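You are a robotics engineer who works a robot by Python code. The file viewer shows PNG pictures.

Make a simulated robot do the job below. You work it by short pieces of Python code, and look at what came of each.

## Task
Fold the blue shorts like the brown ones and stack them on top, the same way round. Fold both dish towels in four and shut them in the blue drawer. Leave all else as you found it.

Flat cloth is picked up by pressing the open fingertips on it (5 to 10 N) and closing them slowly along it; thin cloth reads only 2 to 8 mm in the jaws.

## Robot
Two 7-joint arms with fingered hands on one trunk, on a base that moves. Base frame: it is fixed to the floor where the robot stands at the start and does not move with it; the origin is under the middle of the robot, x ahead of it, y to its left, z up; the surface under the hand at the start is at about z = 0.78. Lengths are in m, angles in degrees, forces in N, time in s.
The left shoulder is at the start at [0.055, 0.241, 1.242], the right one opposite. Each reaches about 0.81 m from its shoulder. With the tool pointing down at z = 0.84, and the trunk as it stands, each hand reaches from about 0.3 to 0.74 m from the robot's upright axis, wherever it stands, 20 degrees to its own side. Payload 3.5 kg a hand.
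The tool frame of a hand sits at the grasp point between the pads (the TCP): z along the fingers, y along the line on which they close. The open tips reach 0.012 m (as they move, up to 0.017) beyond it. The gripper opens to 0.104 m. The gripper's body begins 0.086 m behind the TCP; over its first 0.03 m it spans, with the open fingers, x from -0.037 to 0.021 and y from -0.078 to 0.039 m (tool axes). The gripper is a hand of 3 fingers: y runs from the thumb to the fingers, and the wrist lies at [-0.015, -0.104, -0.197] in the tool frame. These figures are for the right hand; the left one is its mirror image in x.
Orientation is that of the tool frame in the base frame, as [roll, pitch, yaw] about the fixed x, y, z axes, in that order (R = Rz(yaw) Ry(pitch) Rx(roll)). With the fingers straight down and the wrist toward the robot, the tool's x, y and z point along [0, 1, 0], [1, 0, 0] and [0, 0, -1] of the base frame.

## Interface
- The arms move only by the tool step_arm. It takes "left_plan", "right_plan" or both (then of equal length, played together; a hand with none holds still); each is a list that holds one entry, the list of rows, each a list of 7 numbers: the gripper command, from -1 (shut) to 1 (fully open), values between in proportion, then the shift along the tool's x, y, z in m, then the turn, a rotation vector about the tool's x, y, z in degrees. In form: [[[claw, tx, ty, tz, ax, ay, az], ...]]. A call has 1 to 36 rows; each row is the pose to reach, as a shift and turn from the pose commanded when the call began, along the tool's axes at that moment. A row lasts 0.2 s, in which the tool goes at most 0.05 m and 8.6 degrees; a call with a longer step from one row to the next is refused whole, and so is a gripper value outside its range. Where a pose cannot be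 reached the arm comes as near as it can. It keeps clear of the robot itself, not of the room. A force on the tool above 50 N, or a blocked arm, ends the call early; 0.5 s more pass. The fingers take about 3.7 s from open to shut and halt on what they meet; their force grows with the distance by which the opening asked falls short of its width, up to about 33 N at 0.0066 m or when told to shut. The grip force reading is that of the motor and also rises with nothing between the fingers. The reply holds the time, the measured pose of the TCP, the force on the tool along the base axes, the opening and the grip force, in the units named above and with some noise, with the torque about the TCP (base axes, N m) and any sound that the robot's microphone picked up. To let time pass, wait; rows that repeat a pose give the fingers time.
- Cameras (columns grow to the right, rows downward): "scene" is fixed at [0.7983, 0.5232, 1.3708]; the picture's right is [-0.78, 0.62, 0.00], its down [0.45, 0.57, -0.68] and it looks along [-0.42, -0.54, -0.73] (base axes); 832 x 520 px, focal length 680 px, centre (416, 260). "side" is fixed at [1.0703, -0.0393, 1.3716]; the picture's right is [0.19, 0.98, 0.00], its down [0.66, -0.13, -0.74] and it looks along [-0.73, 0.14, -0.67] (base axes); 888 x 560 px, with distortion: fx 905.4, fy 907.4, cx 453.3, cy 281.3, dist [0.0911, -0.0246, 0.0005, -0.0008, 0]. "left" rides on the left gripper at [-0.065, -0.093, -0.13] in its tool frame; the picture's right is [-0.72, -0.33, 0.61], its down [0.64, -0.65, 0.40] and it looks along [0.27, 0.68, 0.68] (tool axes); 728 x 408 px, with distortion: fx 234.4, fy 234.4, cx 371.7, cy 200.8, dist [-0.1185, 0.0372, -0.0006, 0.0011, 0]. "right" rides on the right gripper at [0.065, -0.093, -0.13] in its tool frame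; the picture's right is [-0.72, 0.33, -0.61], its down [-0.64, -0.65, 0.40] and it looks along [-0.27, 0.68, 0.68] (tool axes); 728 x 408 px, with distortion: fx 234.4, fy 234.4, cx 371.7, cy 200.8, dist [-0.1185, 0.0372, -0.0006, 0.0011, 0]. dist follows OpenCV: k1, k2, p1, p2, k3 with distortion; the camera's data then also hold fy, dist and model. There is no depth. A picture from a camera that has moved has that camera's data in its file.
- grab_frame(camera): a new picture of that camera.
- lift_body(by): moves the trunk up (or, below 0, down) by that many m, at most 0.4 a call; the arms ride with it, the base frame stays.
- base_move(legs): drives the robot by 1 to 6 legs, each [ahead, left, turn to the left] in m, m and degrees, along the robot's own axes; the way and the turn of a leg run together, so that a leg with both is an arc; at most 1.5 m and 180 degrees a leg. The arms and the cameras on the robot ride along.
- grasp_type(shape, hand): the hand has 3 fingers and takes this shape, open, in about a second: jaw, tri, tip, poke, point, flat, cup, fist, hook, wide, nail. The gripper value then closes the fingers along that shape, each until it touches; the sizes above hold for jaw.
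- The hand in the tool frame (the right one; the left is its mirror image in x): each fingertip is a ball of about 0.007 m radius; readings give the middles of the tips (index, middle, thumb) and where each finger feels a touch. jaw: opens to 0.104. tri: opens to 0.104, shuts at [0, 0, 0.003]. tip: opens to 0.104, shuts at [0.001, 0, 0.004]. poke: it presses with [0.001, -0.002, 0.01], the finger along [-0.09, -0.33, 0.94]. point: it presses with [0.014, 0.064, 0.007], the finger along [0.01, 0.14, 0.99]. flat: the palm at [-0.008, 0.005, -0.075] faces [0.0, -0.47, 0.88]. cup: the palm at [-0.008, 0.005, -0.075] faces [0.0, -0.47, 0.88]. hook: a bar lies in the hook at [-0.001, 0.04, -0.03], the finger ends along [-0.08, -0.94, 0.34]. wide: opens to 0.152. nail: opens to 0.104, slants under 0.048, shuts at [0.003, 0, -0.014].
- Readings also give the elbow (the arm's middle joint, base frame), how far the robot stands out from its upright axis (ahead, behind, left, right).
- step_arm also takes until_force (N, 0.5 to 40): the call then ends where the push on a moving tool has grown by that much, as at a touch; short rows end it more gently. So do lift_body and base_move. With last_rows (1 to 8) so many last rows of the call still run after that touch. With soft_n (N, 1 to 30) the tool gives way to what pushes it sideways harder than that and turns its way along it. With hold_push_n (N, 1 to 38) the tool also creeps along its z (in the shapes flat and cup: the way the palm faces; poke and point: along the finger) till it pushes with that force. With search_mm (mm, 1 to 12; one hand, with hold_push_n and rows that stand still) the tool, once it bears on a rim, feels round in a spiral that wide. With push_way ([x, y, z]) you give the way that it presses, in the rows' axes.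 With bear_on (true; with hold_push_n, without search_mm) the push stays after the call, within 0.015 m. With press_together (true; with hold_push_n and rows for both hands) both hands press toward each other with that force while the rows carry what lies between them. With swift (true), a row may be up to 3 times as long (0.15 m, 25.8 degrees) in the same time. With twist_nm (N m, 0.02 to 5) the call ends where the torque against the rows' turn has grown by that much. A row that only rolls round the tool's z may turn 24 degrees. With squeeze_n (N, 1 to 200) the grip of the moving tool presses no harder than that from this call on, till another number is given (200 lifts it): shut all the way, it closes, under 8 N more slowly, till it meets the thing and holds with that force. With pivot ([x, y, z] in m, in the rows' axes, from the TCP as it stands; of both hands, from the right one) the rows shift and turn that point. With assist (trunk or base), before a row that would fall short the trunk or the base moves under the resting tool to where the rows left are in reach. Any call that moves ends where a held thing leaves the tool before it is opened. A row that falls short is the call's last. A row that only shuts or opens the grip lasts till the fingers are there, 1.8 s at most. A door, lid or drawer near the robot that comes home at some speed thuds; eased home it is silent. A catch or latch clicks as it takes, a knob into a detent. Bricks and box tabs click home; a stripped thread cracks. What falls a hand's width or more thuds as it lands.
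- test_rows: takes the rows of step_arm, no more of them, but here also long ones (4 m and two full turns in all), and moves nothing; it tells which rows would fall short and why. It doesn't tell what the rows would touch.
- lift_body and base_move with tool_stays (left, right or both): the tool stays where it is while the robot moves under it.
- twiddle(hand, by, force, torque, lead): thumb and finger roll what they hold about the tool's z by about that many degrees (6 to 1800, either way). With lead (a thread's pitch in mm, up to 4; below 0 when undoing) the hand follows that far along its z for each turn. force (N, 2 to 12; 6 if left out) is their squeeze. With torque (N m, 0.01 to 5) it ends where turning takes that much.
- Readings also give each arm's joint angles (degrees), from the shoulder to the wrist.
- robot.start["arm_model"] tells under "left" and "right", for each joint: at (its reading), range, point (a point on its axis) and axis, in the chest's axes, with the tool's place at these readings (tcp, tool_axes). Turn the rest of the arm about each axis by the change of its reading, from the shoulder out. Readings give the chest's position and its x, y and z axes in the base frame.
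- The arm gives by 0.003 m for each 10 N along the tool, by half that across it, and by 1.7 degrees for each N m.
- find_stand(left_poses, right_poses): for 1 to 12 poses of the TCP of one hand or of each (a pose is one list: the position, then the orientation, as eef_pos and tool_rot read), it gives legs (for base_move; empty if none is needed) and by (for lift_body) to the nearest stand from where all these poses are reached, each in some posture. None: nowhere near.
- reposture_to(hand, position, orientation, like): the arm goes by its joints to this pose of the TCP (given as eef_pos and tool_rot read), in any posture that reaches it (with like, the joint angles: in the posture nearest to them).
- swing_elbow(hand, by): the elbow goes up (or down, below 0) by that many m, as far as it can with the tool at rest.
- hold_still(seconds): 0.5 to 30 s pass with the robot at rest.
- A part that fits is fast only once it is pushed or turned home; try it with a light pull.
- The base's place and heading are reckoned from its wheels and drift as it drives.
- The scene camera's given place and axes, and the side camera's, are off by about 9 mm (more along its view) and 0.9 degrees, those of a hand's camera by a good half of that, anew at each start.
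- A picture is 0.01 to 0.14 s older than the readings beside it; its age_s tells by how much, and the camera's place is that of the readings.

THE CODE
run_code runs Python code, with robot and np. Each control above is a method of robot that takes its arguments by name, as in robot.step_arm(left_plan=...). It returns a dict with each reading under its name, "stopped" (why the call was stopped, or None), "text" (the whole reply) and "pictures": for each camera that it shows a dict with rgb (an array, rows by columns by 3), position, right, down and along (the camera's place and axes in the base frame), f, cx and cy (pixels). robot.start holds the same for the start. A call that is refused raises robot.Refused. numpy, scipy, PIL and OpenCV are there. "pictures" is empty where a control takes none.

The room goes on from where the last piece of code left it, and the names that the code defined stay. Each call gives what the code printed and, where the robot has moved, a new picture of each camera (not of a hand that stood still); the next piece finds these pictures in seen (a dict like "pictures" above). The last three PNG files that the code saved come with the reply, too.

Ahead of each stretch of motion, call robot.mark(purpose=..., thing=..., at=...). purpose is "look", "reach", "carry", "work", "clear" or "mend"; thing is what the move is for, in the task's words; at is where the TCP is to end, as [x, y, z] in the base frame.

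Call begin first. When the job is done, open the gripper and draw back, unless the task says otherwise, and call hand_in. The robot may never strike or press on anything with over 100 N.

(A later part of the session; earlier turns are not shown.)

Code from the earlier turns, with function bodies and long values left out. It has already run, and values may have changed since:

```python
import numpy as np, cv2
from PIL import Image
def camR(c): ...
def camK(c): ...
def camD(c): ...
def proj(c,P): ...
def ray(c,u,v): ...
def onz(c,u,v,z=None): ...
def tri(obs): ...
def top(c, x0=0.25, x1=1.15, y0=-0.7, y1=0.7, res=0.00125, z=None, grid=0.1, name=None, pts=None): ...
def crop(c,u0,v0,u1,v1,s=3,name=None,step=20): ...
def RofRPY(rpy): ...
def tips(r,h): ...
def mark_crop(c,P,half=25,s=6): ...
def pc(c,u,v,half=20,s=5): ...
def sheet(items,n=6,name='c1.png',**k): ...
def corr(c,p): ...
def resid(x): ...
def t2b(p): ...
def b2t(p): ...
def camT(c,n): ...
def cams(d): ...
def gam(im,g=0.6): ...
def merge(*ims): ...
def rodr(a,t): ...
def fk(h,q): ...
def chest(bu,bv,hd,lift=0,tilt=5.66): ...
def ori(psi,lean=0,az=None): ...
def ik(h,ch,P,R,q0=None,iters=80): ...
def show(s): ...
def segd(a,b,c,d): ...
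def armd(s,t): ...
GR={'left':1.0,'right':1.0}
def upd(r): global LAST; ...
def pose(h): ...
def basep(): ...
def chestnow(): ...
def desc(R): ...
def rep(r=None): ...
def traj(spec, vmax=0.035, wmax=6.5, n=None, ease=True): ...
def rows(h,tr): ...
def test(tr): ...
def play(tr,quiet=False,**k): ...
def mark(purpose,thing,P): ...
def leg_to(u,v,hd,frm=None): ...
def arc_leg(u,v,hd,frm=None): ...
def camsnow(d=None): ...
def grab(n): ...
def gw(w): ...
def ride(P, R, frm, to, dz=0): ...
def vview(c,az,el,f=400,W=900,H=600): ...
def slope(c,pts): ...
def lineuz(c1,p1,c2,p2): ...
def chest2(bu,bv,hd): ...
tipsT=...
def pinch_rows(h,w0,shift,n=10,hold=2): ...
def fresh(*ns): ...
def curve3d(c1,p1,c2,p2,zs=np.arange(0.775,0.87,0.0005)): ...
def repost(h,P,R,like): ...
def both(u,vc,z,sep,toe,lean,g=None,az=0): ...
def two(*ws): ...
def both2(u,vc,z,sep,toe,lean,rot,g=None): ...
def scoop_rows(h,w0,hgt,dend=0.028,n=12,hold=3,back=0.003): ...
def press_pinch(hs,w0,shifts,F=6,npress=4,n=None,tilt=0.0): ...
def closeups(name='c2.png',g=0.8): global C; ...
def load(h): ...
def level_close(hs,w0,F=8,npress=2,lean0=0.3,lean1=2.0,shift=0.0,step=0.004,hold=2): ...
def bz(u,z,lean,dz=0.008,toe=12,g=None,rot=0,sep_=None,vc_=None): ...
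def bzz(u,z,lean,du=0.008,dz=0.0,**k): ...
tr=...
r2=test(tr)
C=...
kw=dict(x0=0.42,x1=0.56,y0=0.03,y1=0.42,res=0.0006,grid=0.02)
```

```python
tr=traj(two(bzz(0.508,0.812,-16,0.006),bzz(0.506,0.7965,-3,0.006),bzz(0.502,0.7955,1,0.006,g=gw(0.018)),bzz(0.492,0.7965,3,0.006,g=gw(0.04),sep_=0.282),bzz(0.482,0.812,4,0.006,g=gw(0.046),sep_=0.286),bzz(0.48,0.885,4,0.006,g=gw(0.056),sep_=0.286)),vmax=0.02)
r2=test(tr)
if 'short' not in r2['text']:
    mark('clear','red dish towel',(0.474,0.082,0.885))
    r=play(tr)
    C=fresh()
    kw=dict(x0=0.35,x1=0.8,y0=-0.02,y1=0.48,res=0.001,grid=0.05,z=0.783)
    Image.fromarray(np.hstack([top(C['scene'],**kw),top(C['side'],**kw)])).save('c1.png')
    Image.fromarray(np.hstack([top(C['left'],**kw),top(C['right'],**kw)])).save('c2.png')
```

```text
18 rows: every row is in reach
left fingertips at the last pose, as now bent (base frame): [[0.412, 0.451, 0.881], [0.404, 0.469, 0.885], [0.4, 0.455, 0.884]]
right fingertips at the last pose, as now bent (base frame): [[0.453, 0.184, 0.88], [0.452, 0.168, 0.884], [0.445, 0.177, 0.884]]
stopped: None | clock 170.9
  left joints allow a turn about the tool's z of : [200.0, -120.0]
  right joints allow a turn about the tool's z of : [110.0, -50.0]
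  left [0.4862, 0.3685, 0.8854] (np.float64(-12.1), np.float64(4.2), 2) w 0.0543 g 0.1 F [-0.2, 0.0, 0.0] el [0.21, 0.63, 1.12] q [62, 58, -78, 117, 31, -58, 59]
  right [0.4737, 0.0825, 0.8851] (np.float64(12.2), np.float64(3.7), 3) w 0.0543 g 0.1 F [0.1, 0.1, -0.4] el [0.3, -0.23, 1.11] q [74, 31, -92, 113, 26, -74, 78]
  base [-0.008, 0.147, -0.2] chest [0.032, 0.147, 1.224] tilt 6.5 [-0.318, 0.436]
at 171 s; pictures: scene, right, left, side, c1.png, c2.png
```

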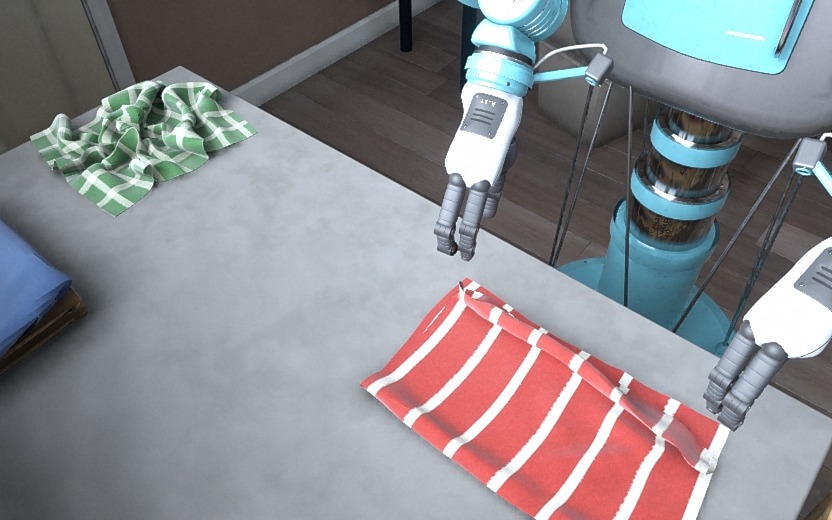

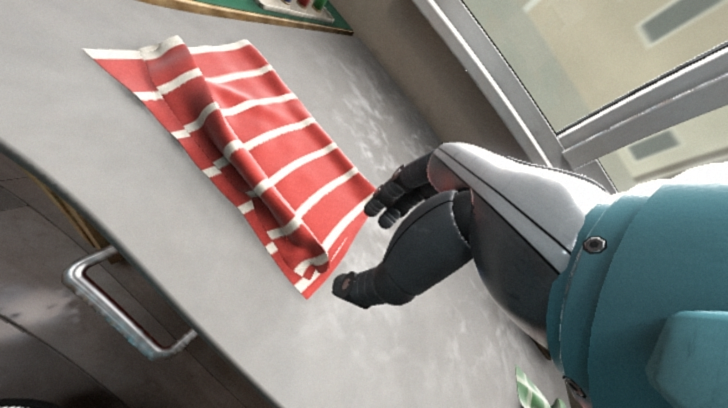

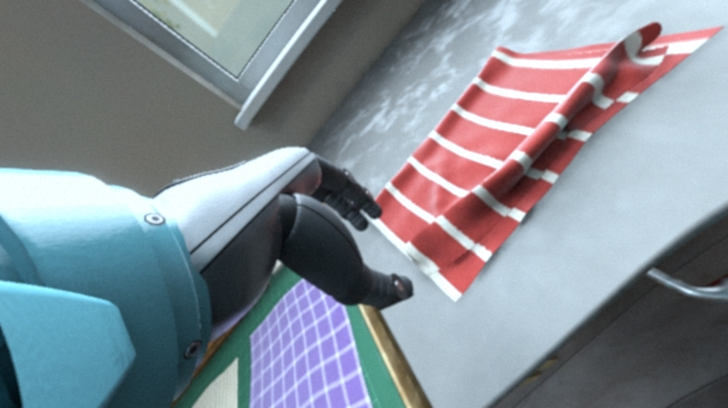

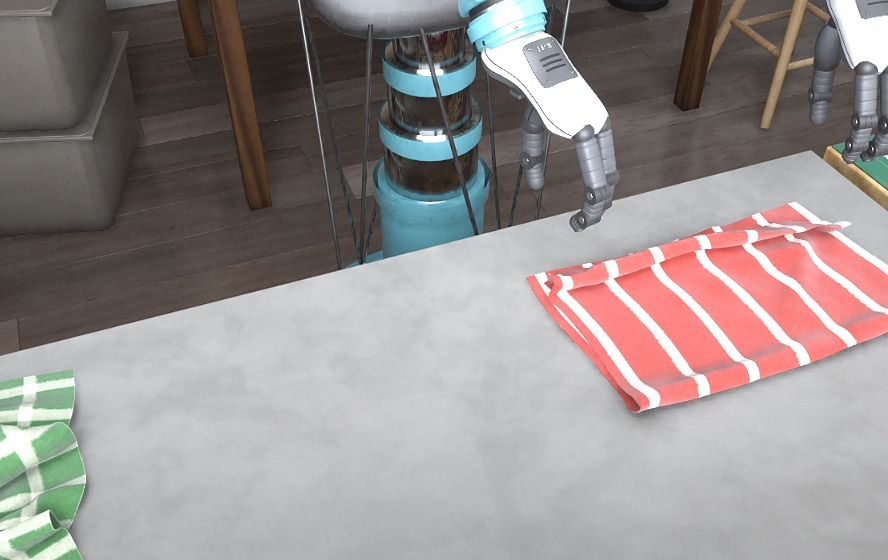

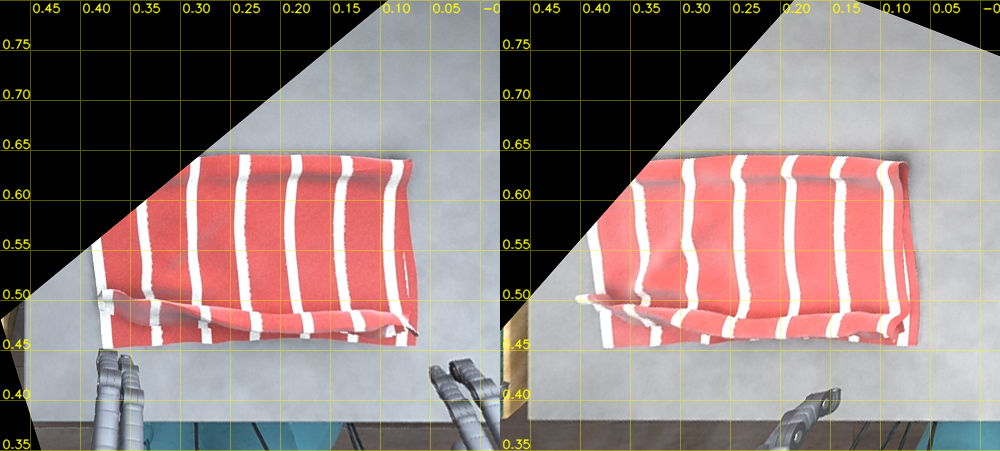

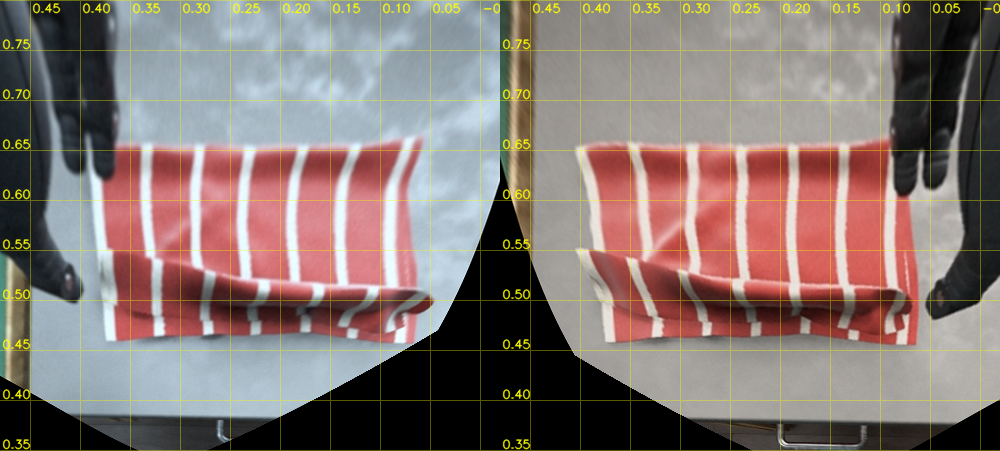

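```python
w0=0.05
Lg=np.array([0.528,0.335,0.797]); Rg=np.array([0.519,0.13,0.797])
tr=traj({'left':[(Lg+[-0.014,0,0.028],ori(-5,0,0),gw(w0)),(Lg+[-0.008,0,0.005],None,None),(Lg,None,None)],'right':[(Rg+[-0.014,0,0.028],ori(5,0,0),gw(w0)),(Rg+[-0.008,0,0.005],None,None),(Rg,None,None)]},vmax=0.016)
r2=test(tr)
if 'short' not in r2['text']:
    mark('work','red dish towel',Rg)
    r=play(tr,quiet=True)
    g=gw(w0)
    r=upd(robot.step_arm(left_plan=[[[g,0,0,0,0,0,0]]*4],right_plan=[[[g,0,0,0,0,0,0]]*4],hold_push_n=6)); rep(r)
    print(tipsT('left').round(4),tipsT('right').round(4))
    for h in ('left','right'): print(h,load(h))
    closeups()
```

```text
10 rows: every row is in reach
left fingertips at the last pose, as now bent (base frame): [[0.486, 0.431, 0.793], [0.484, 0.448, 0.793], [0.415, 0.429, 0.794]]
right fingertips at the last pose, as now bent (base frame): [[0.514, 0.245, 0.793], [0.52, 0.229, 0.793], [0.45, 0.22, 0.794]]
stopped: None | clock 174.6
  left_mean force : [-1.0, 0.16, 3.62]
  right_mean force : [0.08, -0.07, 3.84]
  left joints allow a turn about the tool's z of : [30.0, -120.0]
  right joints allow a turn about the tool's z of : [80.0, -50.0]
  left [0.5282, 0.3345, 0.7932] (np.float64(-5.1), np.float64(0.4), -39) w 0.0504 g 0.1 F [-1.2, 0.7, 5.9] el [0.25, 0.56, 1.07] q [58, 40, -80, 93, 26, -55, 64]
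  right [0.5198, 0.1293, 0.7933] (np.float64(4.8), np.float64(0.2), -22) w 0.0501 g 0.1 F [-0.3, -0.6, 6.2] el [0.31, -0.14, 1.07] q [66, 14, -94, 82, 24, -65, 80]
  base [-0.008, 0.147, -0.2] chest [0.031, 0.147, 1.225] tilt 6.4 [-0.318, 0.436]
[[0.5591 0.3262 0.7888]
 [0.5612 0.3428 0.7891]
 [0.4957 0.3383 0.7902]] [[0.5507 0.1385 0.7887]
 [0.553  0.1213 0.7897]
 [0.4864 0.1268 0.7898]]
left ([0.6, -1.2, -5.9], [-0.054, 0.034, -0.02], 'cop y 0.009 x 0.006')
right ([-0.6, -0.4, -6.2], [0.147, -0.04, -0.0], 'cop y -0.024 x -0.006')
at 175 s; pictures: scene, right, left, side, c2.png
```

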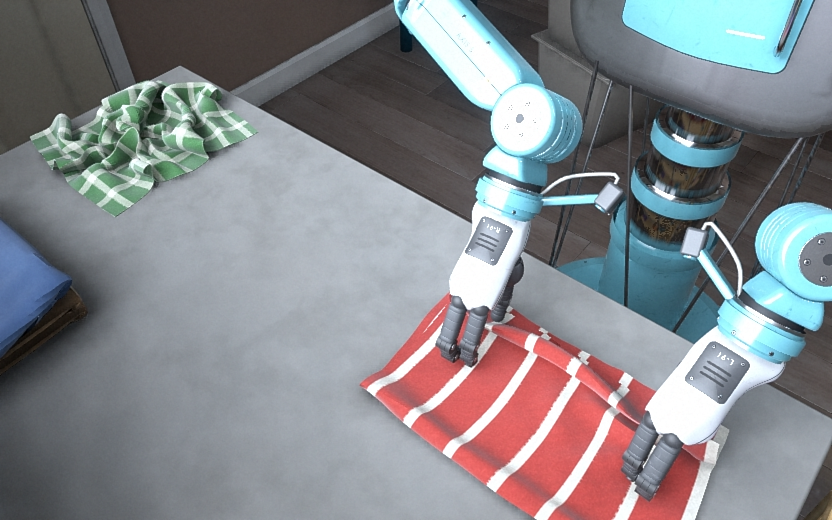

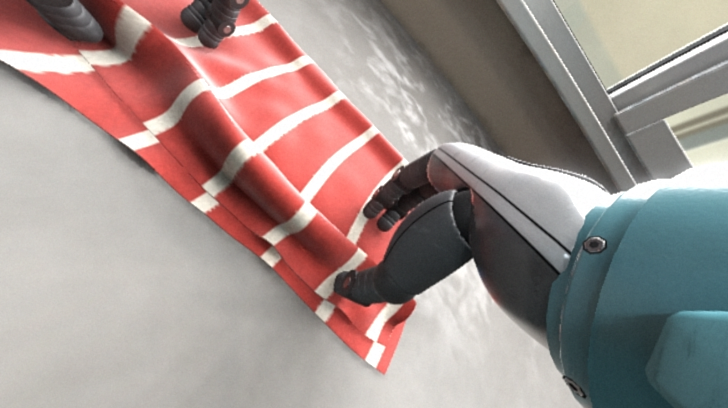

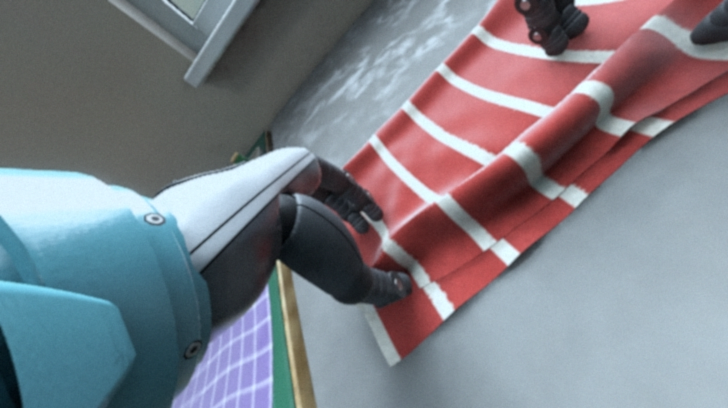

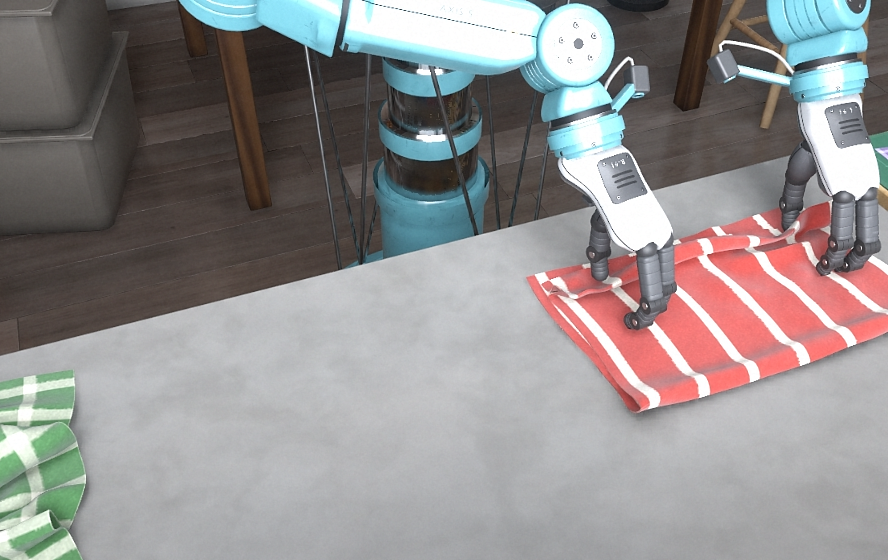

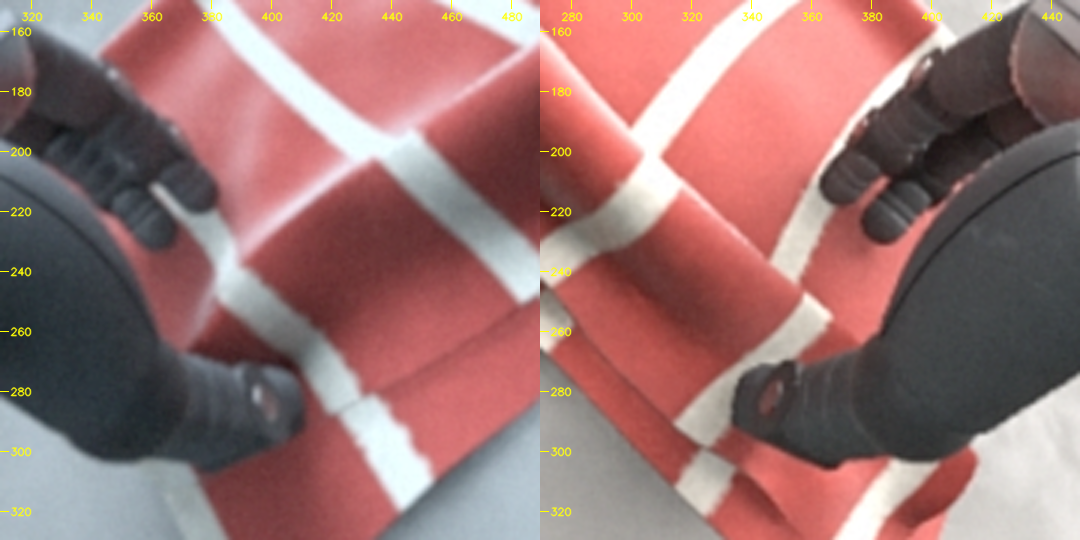

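```python
def spread_rows(h,w0,w1,ax=0.0,n=10):
    return [[[gw(w0+(w1-w0)*(i+1)/n),0,-(w1-w0)/2*(i+1)/n,0,ax,0,0] for i in range(n)]]
r=upd(robot.step_arm(left_plan=spread_rows('left',w0,0.088,-0.1),right_plan=spread_rows('right',w0,0.086,0.3),hold_push_n=6)); rep(r)
GR.update(left=gw(0.088),right=gw(0.086))
for h in ('left','right'): print(h,load(h))
C=fresh()
kw=dict(x0=0.35,x1=0.8,y0=-0.02,y1=0.48,res=0.001,grid=0.05,z=0.783)
Image.fromarray(np.hstack([top(C['scene'],**kw),top(C['side'],**kw)])).save('c1.png')
```

```text
stopped: None | clock 177.1
  left joints allow a turn about the tool's z of : [40.0, -130.0]
  right joints allow a turn about the tool's z of : [80.0, -50.0]
  left [0.509, 0.3361, 0.7924] (np.float64(-5.1), np.float64(0.8), -12) w 0.0924 g 6.5 F [-1.6, 0.4, 6.4] el [0.24, 0.57, 1.07] q [56, 43, -80, 98, 22, -56, 66]
  right [0.5015, 0.1292, 0.7923] (np.float64(4.9), np.float64(0.4), -29) w 0.0876 g 9.5 F [-0.8, -0.3, 4.9] el [0.31, -0.15, 1.07] q [65, 15, -94, 86, 22, -68, 82]
  base [-0.008, 0.147, -0.2] chest [0.031, 0.147, 1.224] tilt 6.4 [-0.318, 0.436]
left ([0.3, -1.6, -6.4], [-0.229, 0.065, -0.039], 'cop y 0.036 x 0.010')
right ([-0.2, -0.8, -4.9], [-0.043, -0.065, 0.03], 'cop y 0.009 x -0.013')
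at 177 s; pictures: scene, right, left, side, c1.png
```

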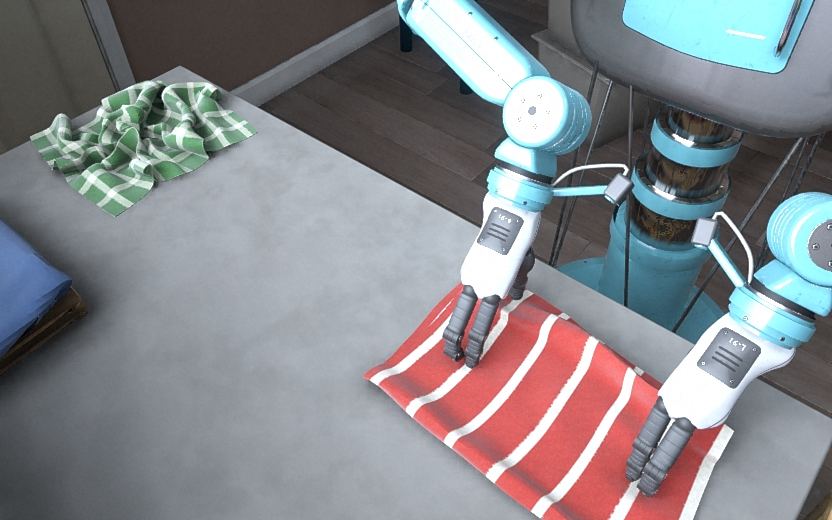

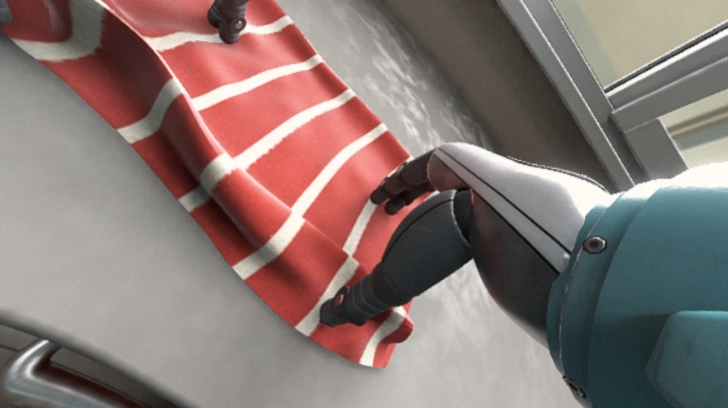

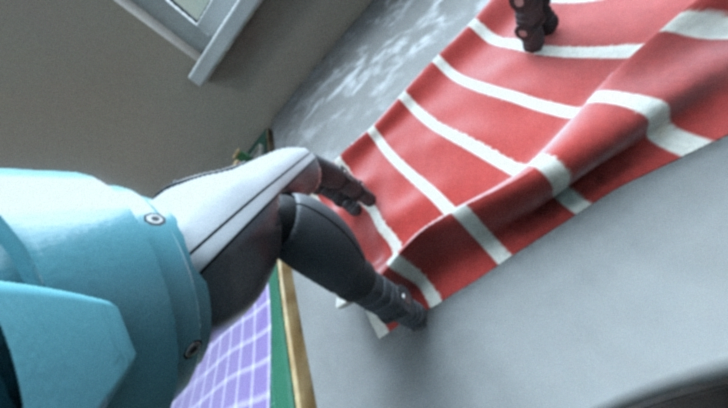

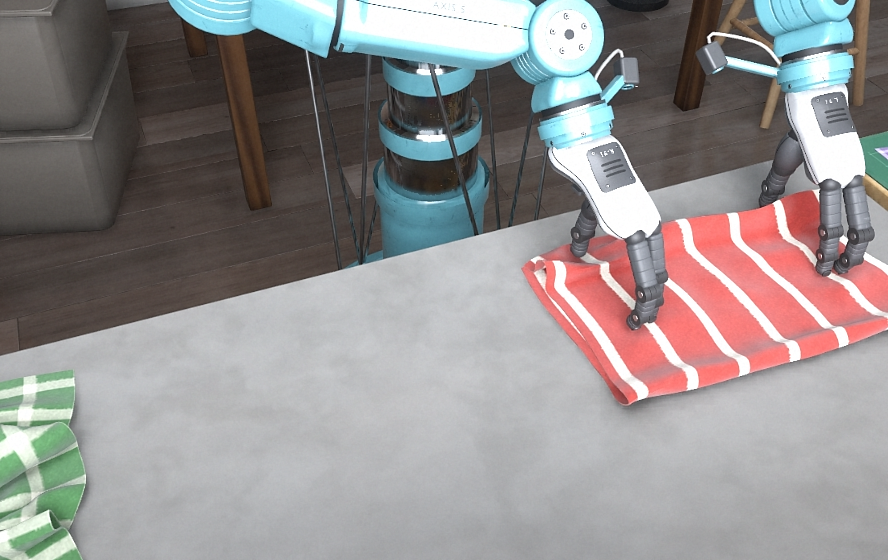

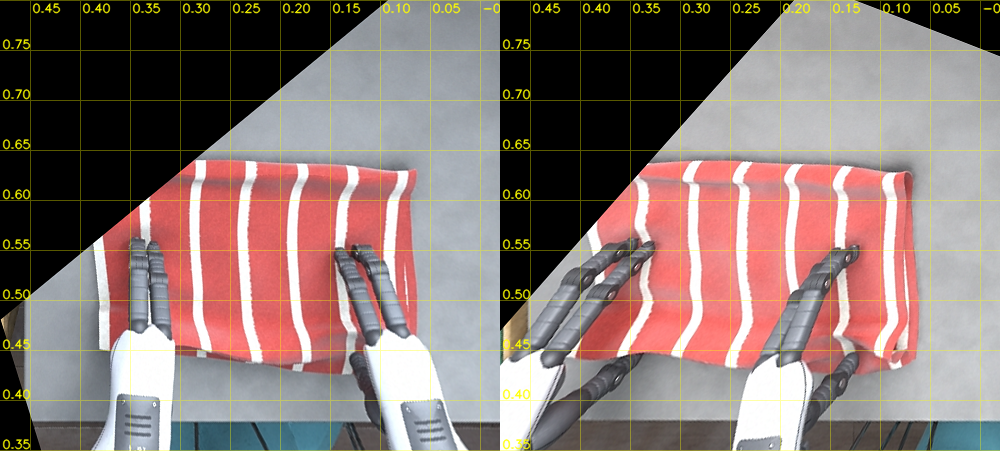

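```python
Image.fromarray(np.hstack([crop(C['left'],330,0,728,350,s=1.7),crop(C['right'],0,0,430,380,s=1.7)[:595]])).save('c1.png')
kw=dict(x0=0.40,x1=0.56,y0=0.03,y1=0.42,res=0.0006,grid=0.02)
Image.fromarray(np.vstack([np.hstack([top(C['left'],z=z,**kw),top(C['right'],z=z,**kw)]) for z in (0.782,0.795,0.808)])).save('c3.png')
Image.fromarray(crop(C['side'],500,170,888,330,s=3)).save('c2.png')
```

```text
at 177 s; pictures: c1.png, c3.png, c2.png
```

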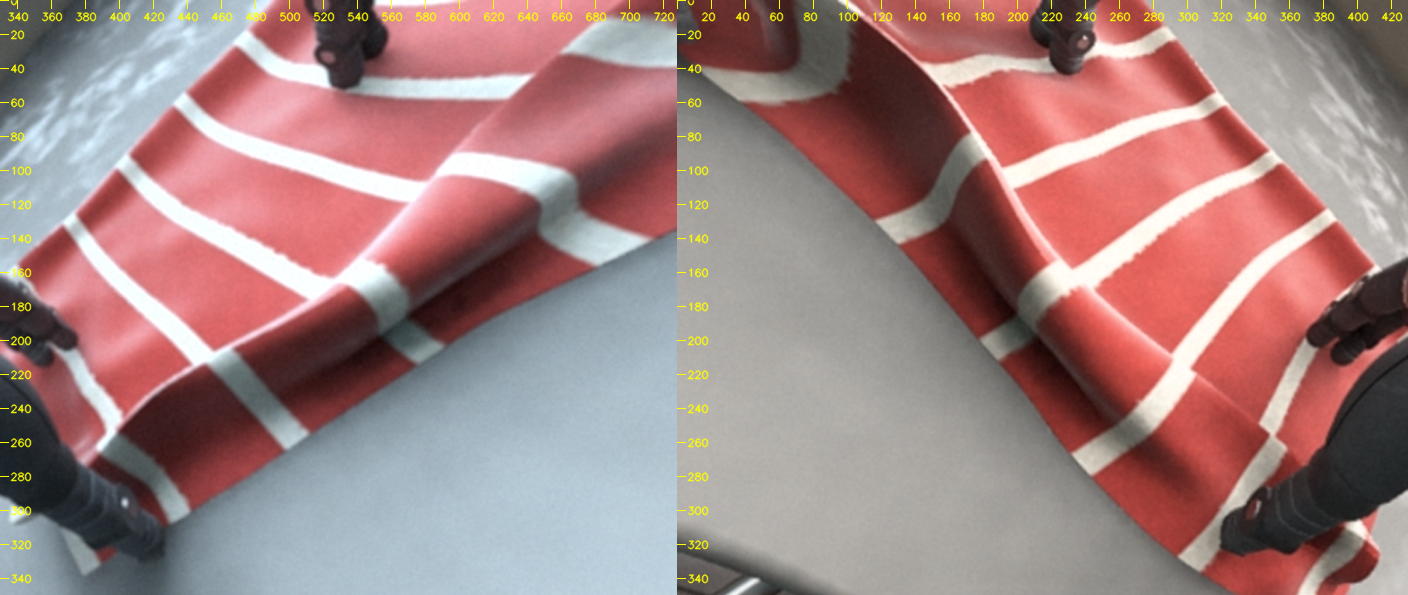

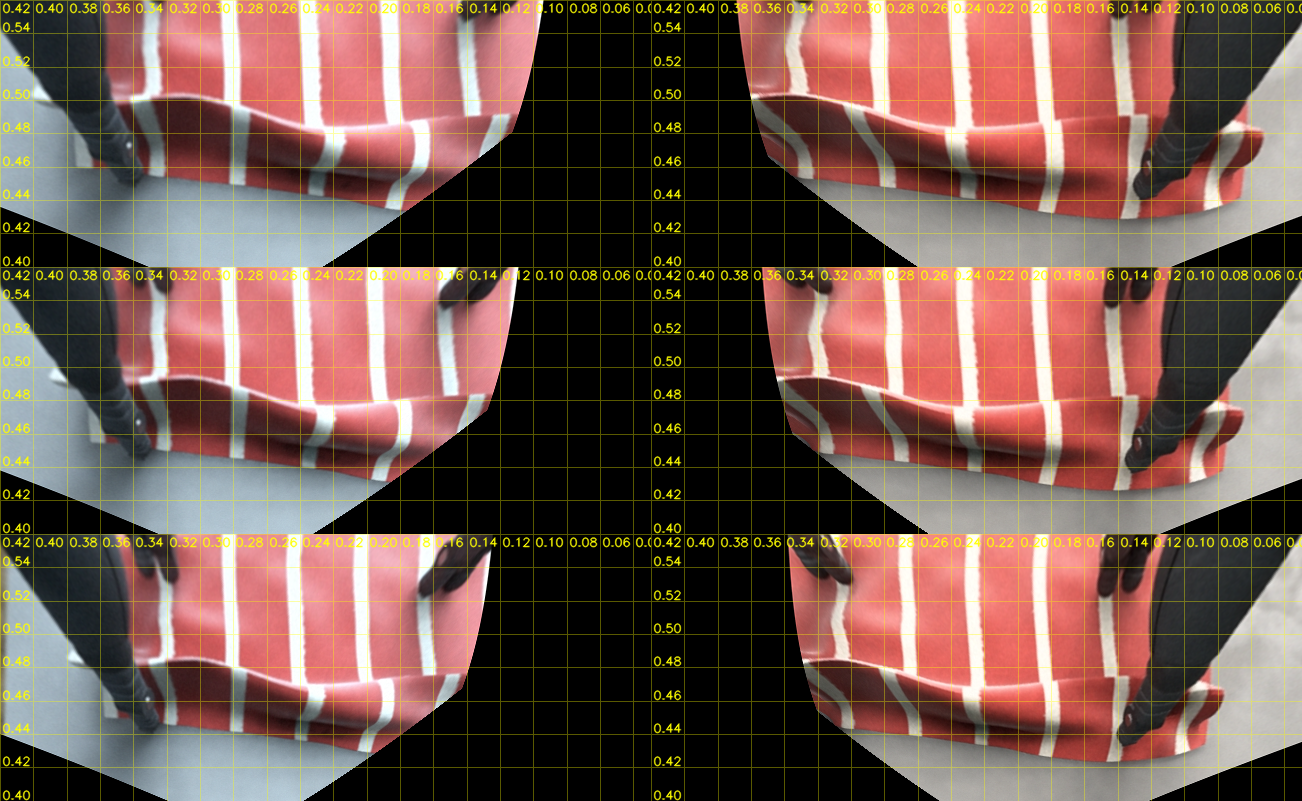

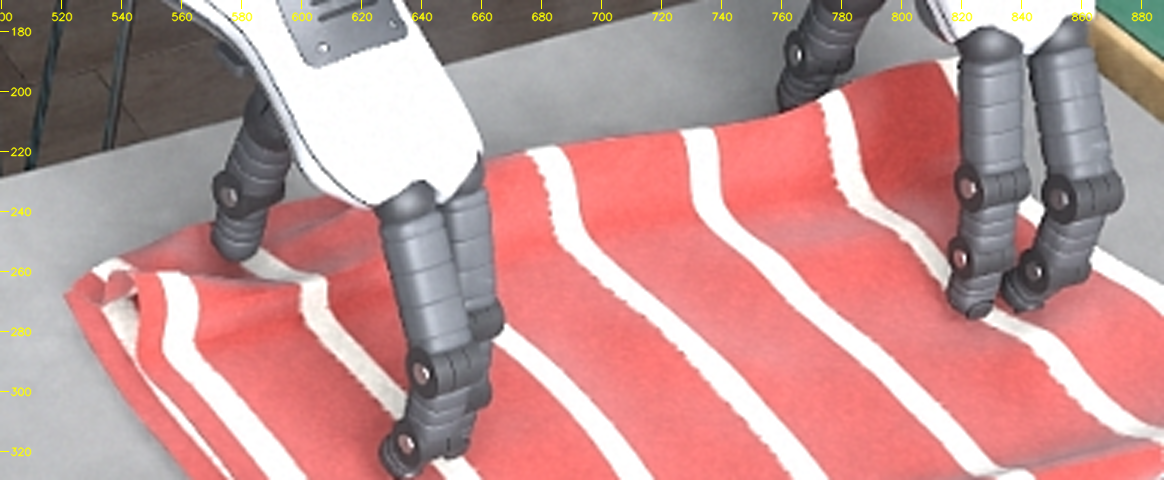

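```python
w0=0.052
Lg=np.array([0.503,0.33,0.797]); Rg=np.array([0.495,0.135,0.797])
tr=traj({'left':[((0.505,0.336,0.812),ori(-5,0.9,-5),gw(0.086)),(Lg+[-0.012,0,0.012],None,gw(w0+0.012)),(Lg+[-0.006,0,0.004],None,gw(w0)),(Lg,None,None)],
         'right':[((0.498,0.13,0.812),ori(3,0.2,3),gw(0.084)),(Rg+[-0.012,0,0.012],None,gw(w0+0.012)),(Rg+[-0.006,0,0.004],None,gw(w0)),(Rg,None,None)]},vmax=0.012)
mark('work','red dish towel',Rg)
r=play(tr,quiet=True)
g=gw(w0)
r=upd(robot.step_arm(left_plan=[[[g,0,0,0,0,0,0]]*4],right_plan=[[[g,0,0,0,0,0,0]]*4],hold_push_n=7)); rep(r)
print(tipsT('left').round(4),tipsT('right').round(4))
for h in ('left','right'): print(h,load(h))
closeups()
```

```text
stopped: None | clock 181.2
  left_mean force : [-0.44, -0.07, 5.67]
  right_mean force : [-0.07, -0.4, 6.39]
  left joints allow a turn about the tool's z of : [40.0, -140.0]
  right joints allow a turn about the tool's z of : [80.0, -50.0]
  left [0.5039, 0.33, 0.7927] (np.float64(-4.7), np.float64(0.5), 7) w 0.0261 g 1.1 F [-0.2, 0.4, 7.6] el [0.24, 0.57, 1.06] q [55, 42, -79, 99, 22, -58, 67]
  right [0.4957, 0.1341, 0.793] (np.float64(2.8), np.float64(0.1), -177) w 0.0522 g 0.0 F [-0.1, -0.5, 8.4] el [0.3, -0.14, 1.06] q [64, 14, -92, 86, 21, -71, 84]
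  base [-0.008, 0.147, -0.2] chest [0.031, 0.146, 1.224] tilt 6.4 [-0.318, 0.436]
[[0.5215 0.3235 0.7899]
 [0.5251 0.34   0.7898]
 [0.4839 0.3315 0.7894]] [[0.5284 0.1413 0.7894]
 [0.5283 0.1246 0.7892]
 [0.4619 0.1318 0.7897]]
left ([0.3, -0.2, -7.6], [-0.043, 0.025, -0.03], 'cop y 0.006 x 0.003')
right ([-0.5, -0.1, -8.4], [0.189, -0.055, 0.04], 'cop y -0.023 x -0.007')
at 181 s; pictures: scene, right, left, side, c2.png
```

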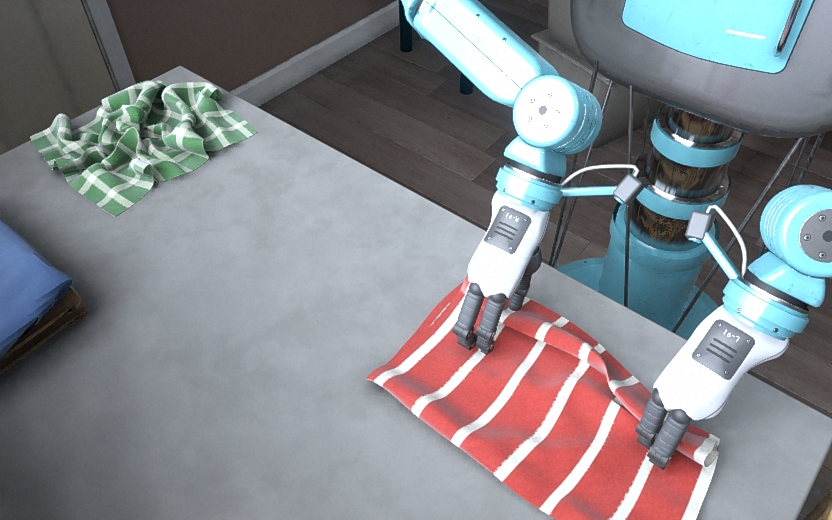

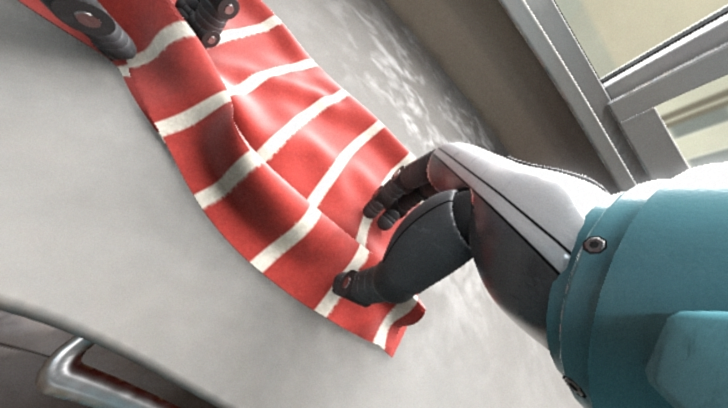

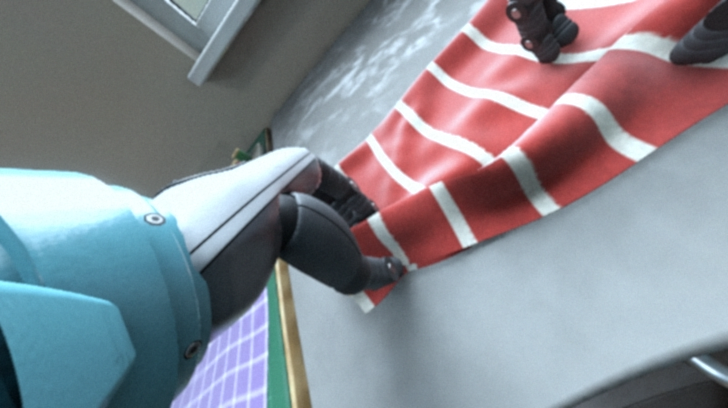

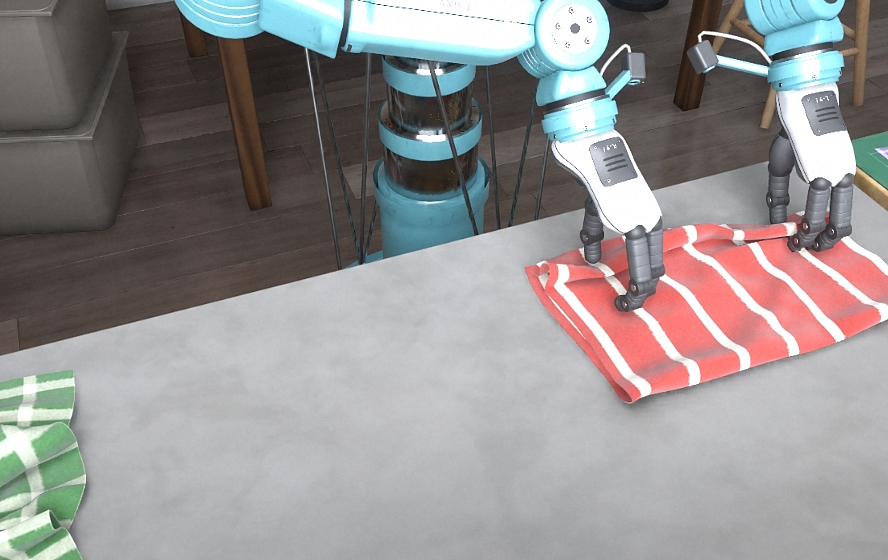

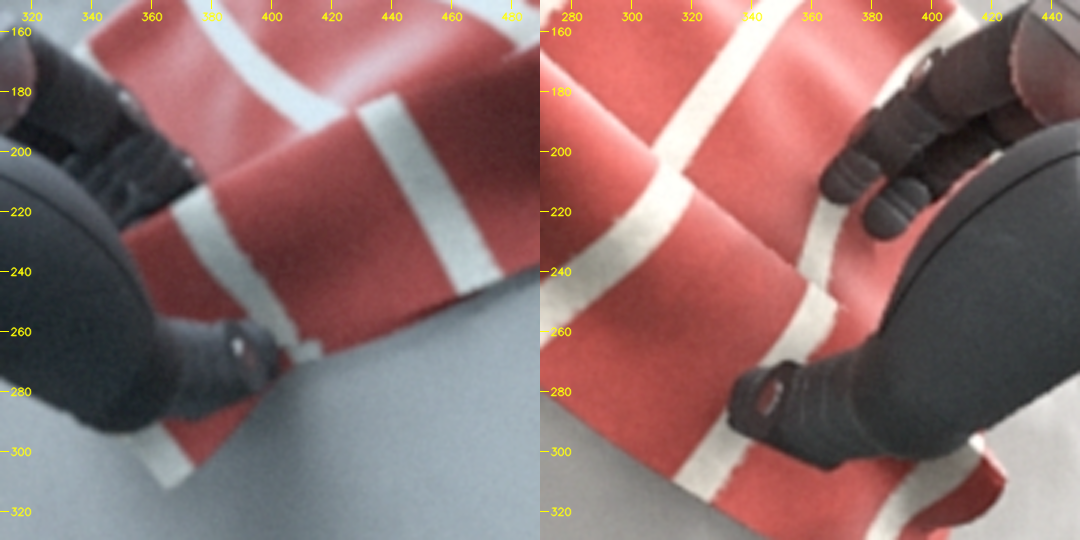

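```python
def spread2(w0,w1,sh,ax=0.0,n=14):
    return [[[gw(w0+(w1-w0)*(i+1)/n),0,sh*(i+1)/n,0,ax*(i+1)/n,0,0] for i in range(n)]]
r=upd(robot.step_arm(left_plan=spread2(0.053,0.09,0.008,-1.0),right_plan=spread2(0.053,0.09,0.016,-0.5),hold_push_n=6)); rep(r)
GR.update(left=gw(0.09),right=gw(0.09))
for h in ('left','right'): print(h,load(h))
C=fresh()
kw=dict(x0=0.35,x1=0.8,y0=-0.02,y1=0.48,res=0.001,grid=0.05,z=0.783)
Image.fromarray(np.hstack([top(C['scene'],**kw),top(C['side'],**kw)])).save('c1.png')
```

```text
stopped: None | clock 184.6
  left_touch : [None, None, [-0.0007, -0.0535, 0.01]]
  left joints allow a turn about the tool's z of : [40.0, -130.0]
  right joints allow a turn about the tool's z of : [80.0, -50.0]
  left [0.5108, 0.3301, 0.7914] (np.float64(-4.6), np.float64(1.6), -1) w 0.0942 g 0.0 F [-0.7, 0.4, 4.5] el [0.24, 0.57, 1.06] q [54, 42, -79, 98, 20, -57, 67]
  right [0.5115, 0.1355, 0.7927] (np.float64(2.8), np.float64(0.4), 29) w 0.093 g 17.5 F [-0.8, 0.1, 8.3] el [0.31, -0.14, 1.06] q [64, 13, -92, 83, 22, -68, 82]
  base [-0.008, 0.147, -0.2] chest [0.031, 0.147, 1.224] tilt 6.4 [-0.318, 0.436]
left ([0.3, -0.6, -4.5], [-0.154, 0.023, -0.06], 'cop y 0.034 x 0.005')
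right ([0.1, -0.7, -8.3], [0.211, -0.06, 0.05], 'cop y -0.025 x -0.007')
at 186 s; pictures: scene, right, left, side, c1.png
```

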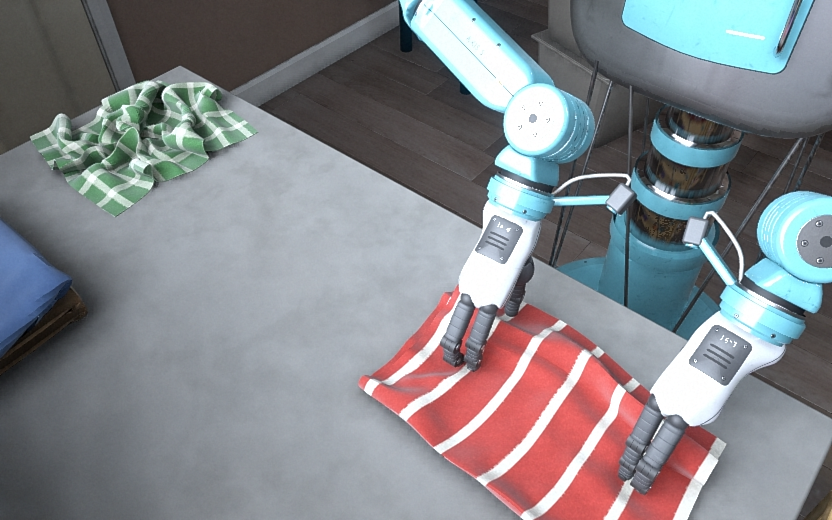

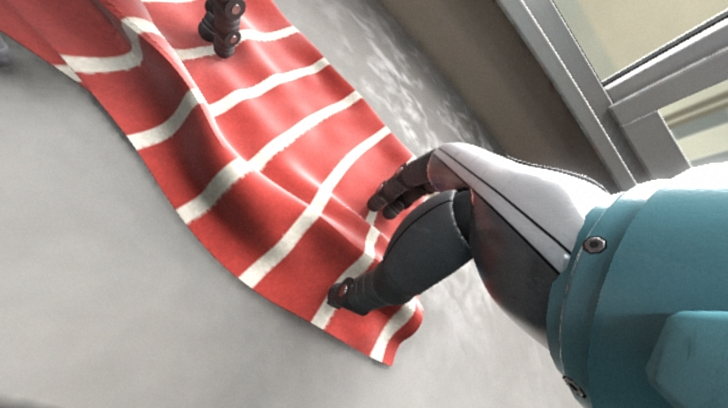

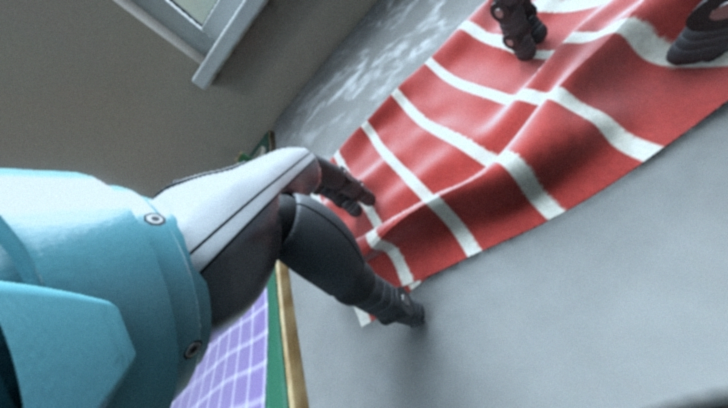

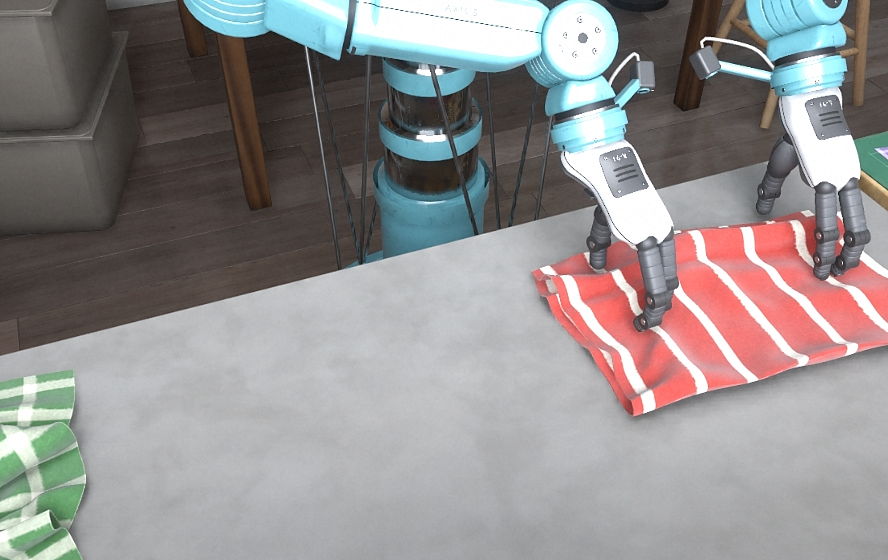

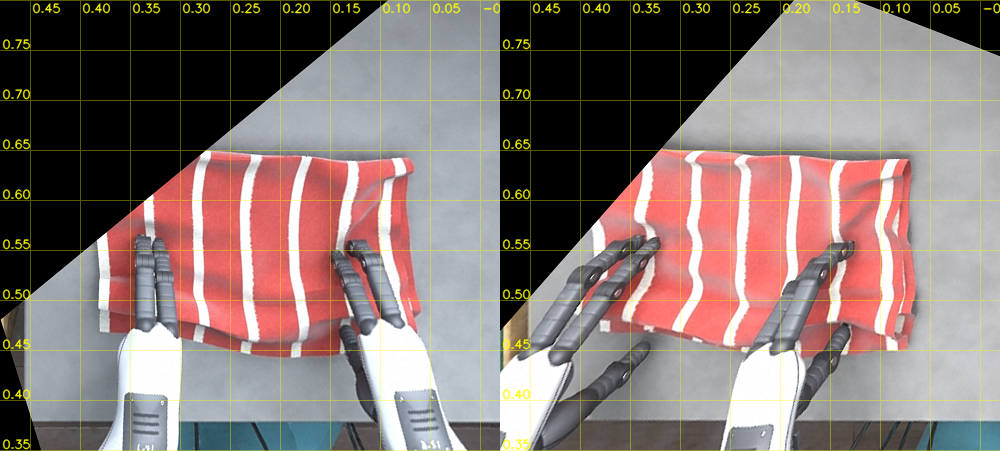

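```python
tr=traj({'left':[((0.511,0.33,0.83),None,None),((0.49,0.35,0.95),ori(-25,3,-25),gw(0.08))],'right':[((0.511,0.135,0.83),None,None),((0.50,0.06,0.93),ori(3,12,0),gw(0.05))]},vmax=0.03)
mark('clear','red dish towel',(0.50,0.06,0.93))
r=play(tr)
CR=fresh()
kw=dict(x0=0.35,x1=0.8,y0=-0.02,y1=0.48,res=0.001,grid=0.05,z=0.785)
Image.fromarray(np.vstack([np.hstack([top(CR['scene'],**kw),top(CR['side'],**kw)]),np.hstack([top(CR['left'],**kw),top(CR['right'],**kw)])])).save('c1.png')
ST8=(-0.25,-0.11,0.0)
mark('reach','blue drawer',(0.343,-0.305,0.70))
r=upd(robot.base_move(legs=[arc_leg(*ST8)])); rep(r)
```

```text
stopped: None | clock 188.3
  left joints allow a turn about the tool's z of : [190.0, -140.0]
  right joints allow a turn about the tool's z of : [100.0, -60.0]
  left [0.492, 0.3497, 0.9478] (np.float64(-25.4), np.float64(2.5), -32) w 0.0804 g 0.1 F [-0.3, 0.1, -0.4] el [0.22, 0.63, 1.15] q [70, 58, -74, 116, 52, -57, 38]
  right [0.4998, 0.0591, 0.9267] (np.float64(3.0), np.float64(11.9), 0) w 0.0471 g 0.0 F [0.8, 0.4, -0.3] el [0.3, -0.23, 1.12] q [73, 33, -89, 116, 19, -82, 84]
  base [-0.008, 0.147, -0.2] chest [0.032, 0.147, 1.224] tilt 6.5 [-0.318, 0.436]
stopped: None | clock 190.9
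  left [0.2514, 0.0936, 0.9474] (np.float64(-25.5), np.float64(2.4), -33) w 0.0804 g 0.2 F [-0.7, 0.2, -0.1] el [-0.02, 0.37, 1.15] q [70, 58, -74, 116, 52, -57, 38]
  right [0.2588, -0.1971, 0.9266] (np.float64(2.8), np.float64(11.9), -1) w 0.0495 g 0.0 F [0.4, -0.3, -0.2] el [0.06, -0.49, 1.12] q [73, 33, -89, 116, 19, -82, 84]
  base [-0.251, -0.107, -0.5] chest [-0.209, -0.108, 1.224] tilt 6.5 [-0.318, 0.436]
at 191 s; pictures: scene, right, left, side, c1.png
```

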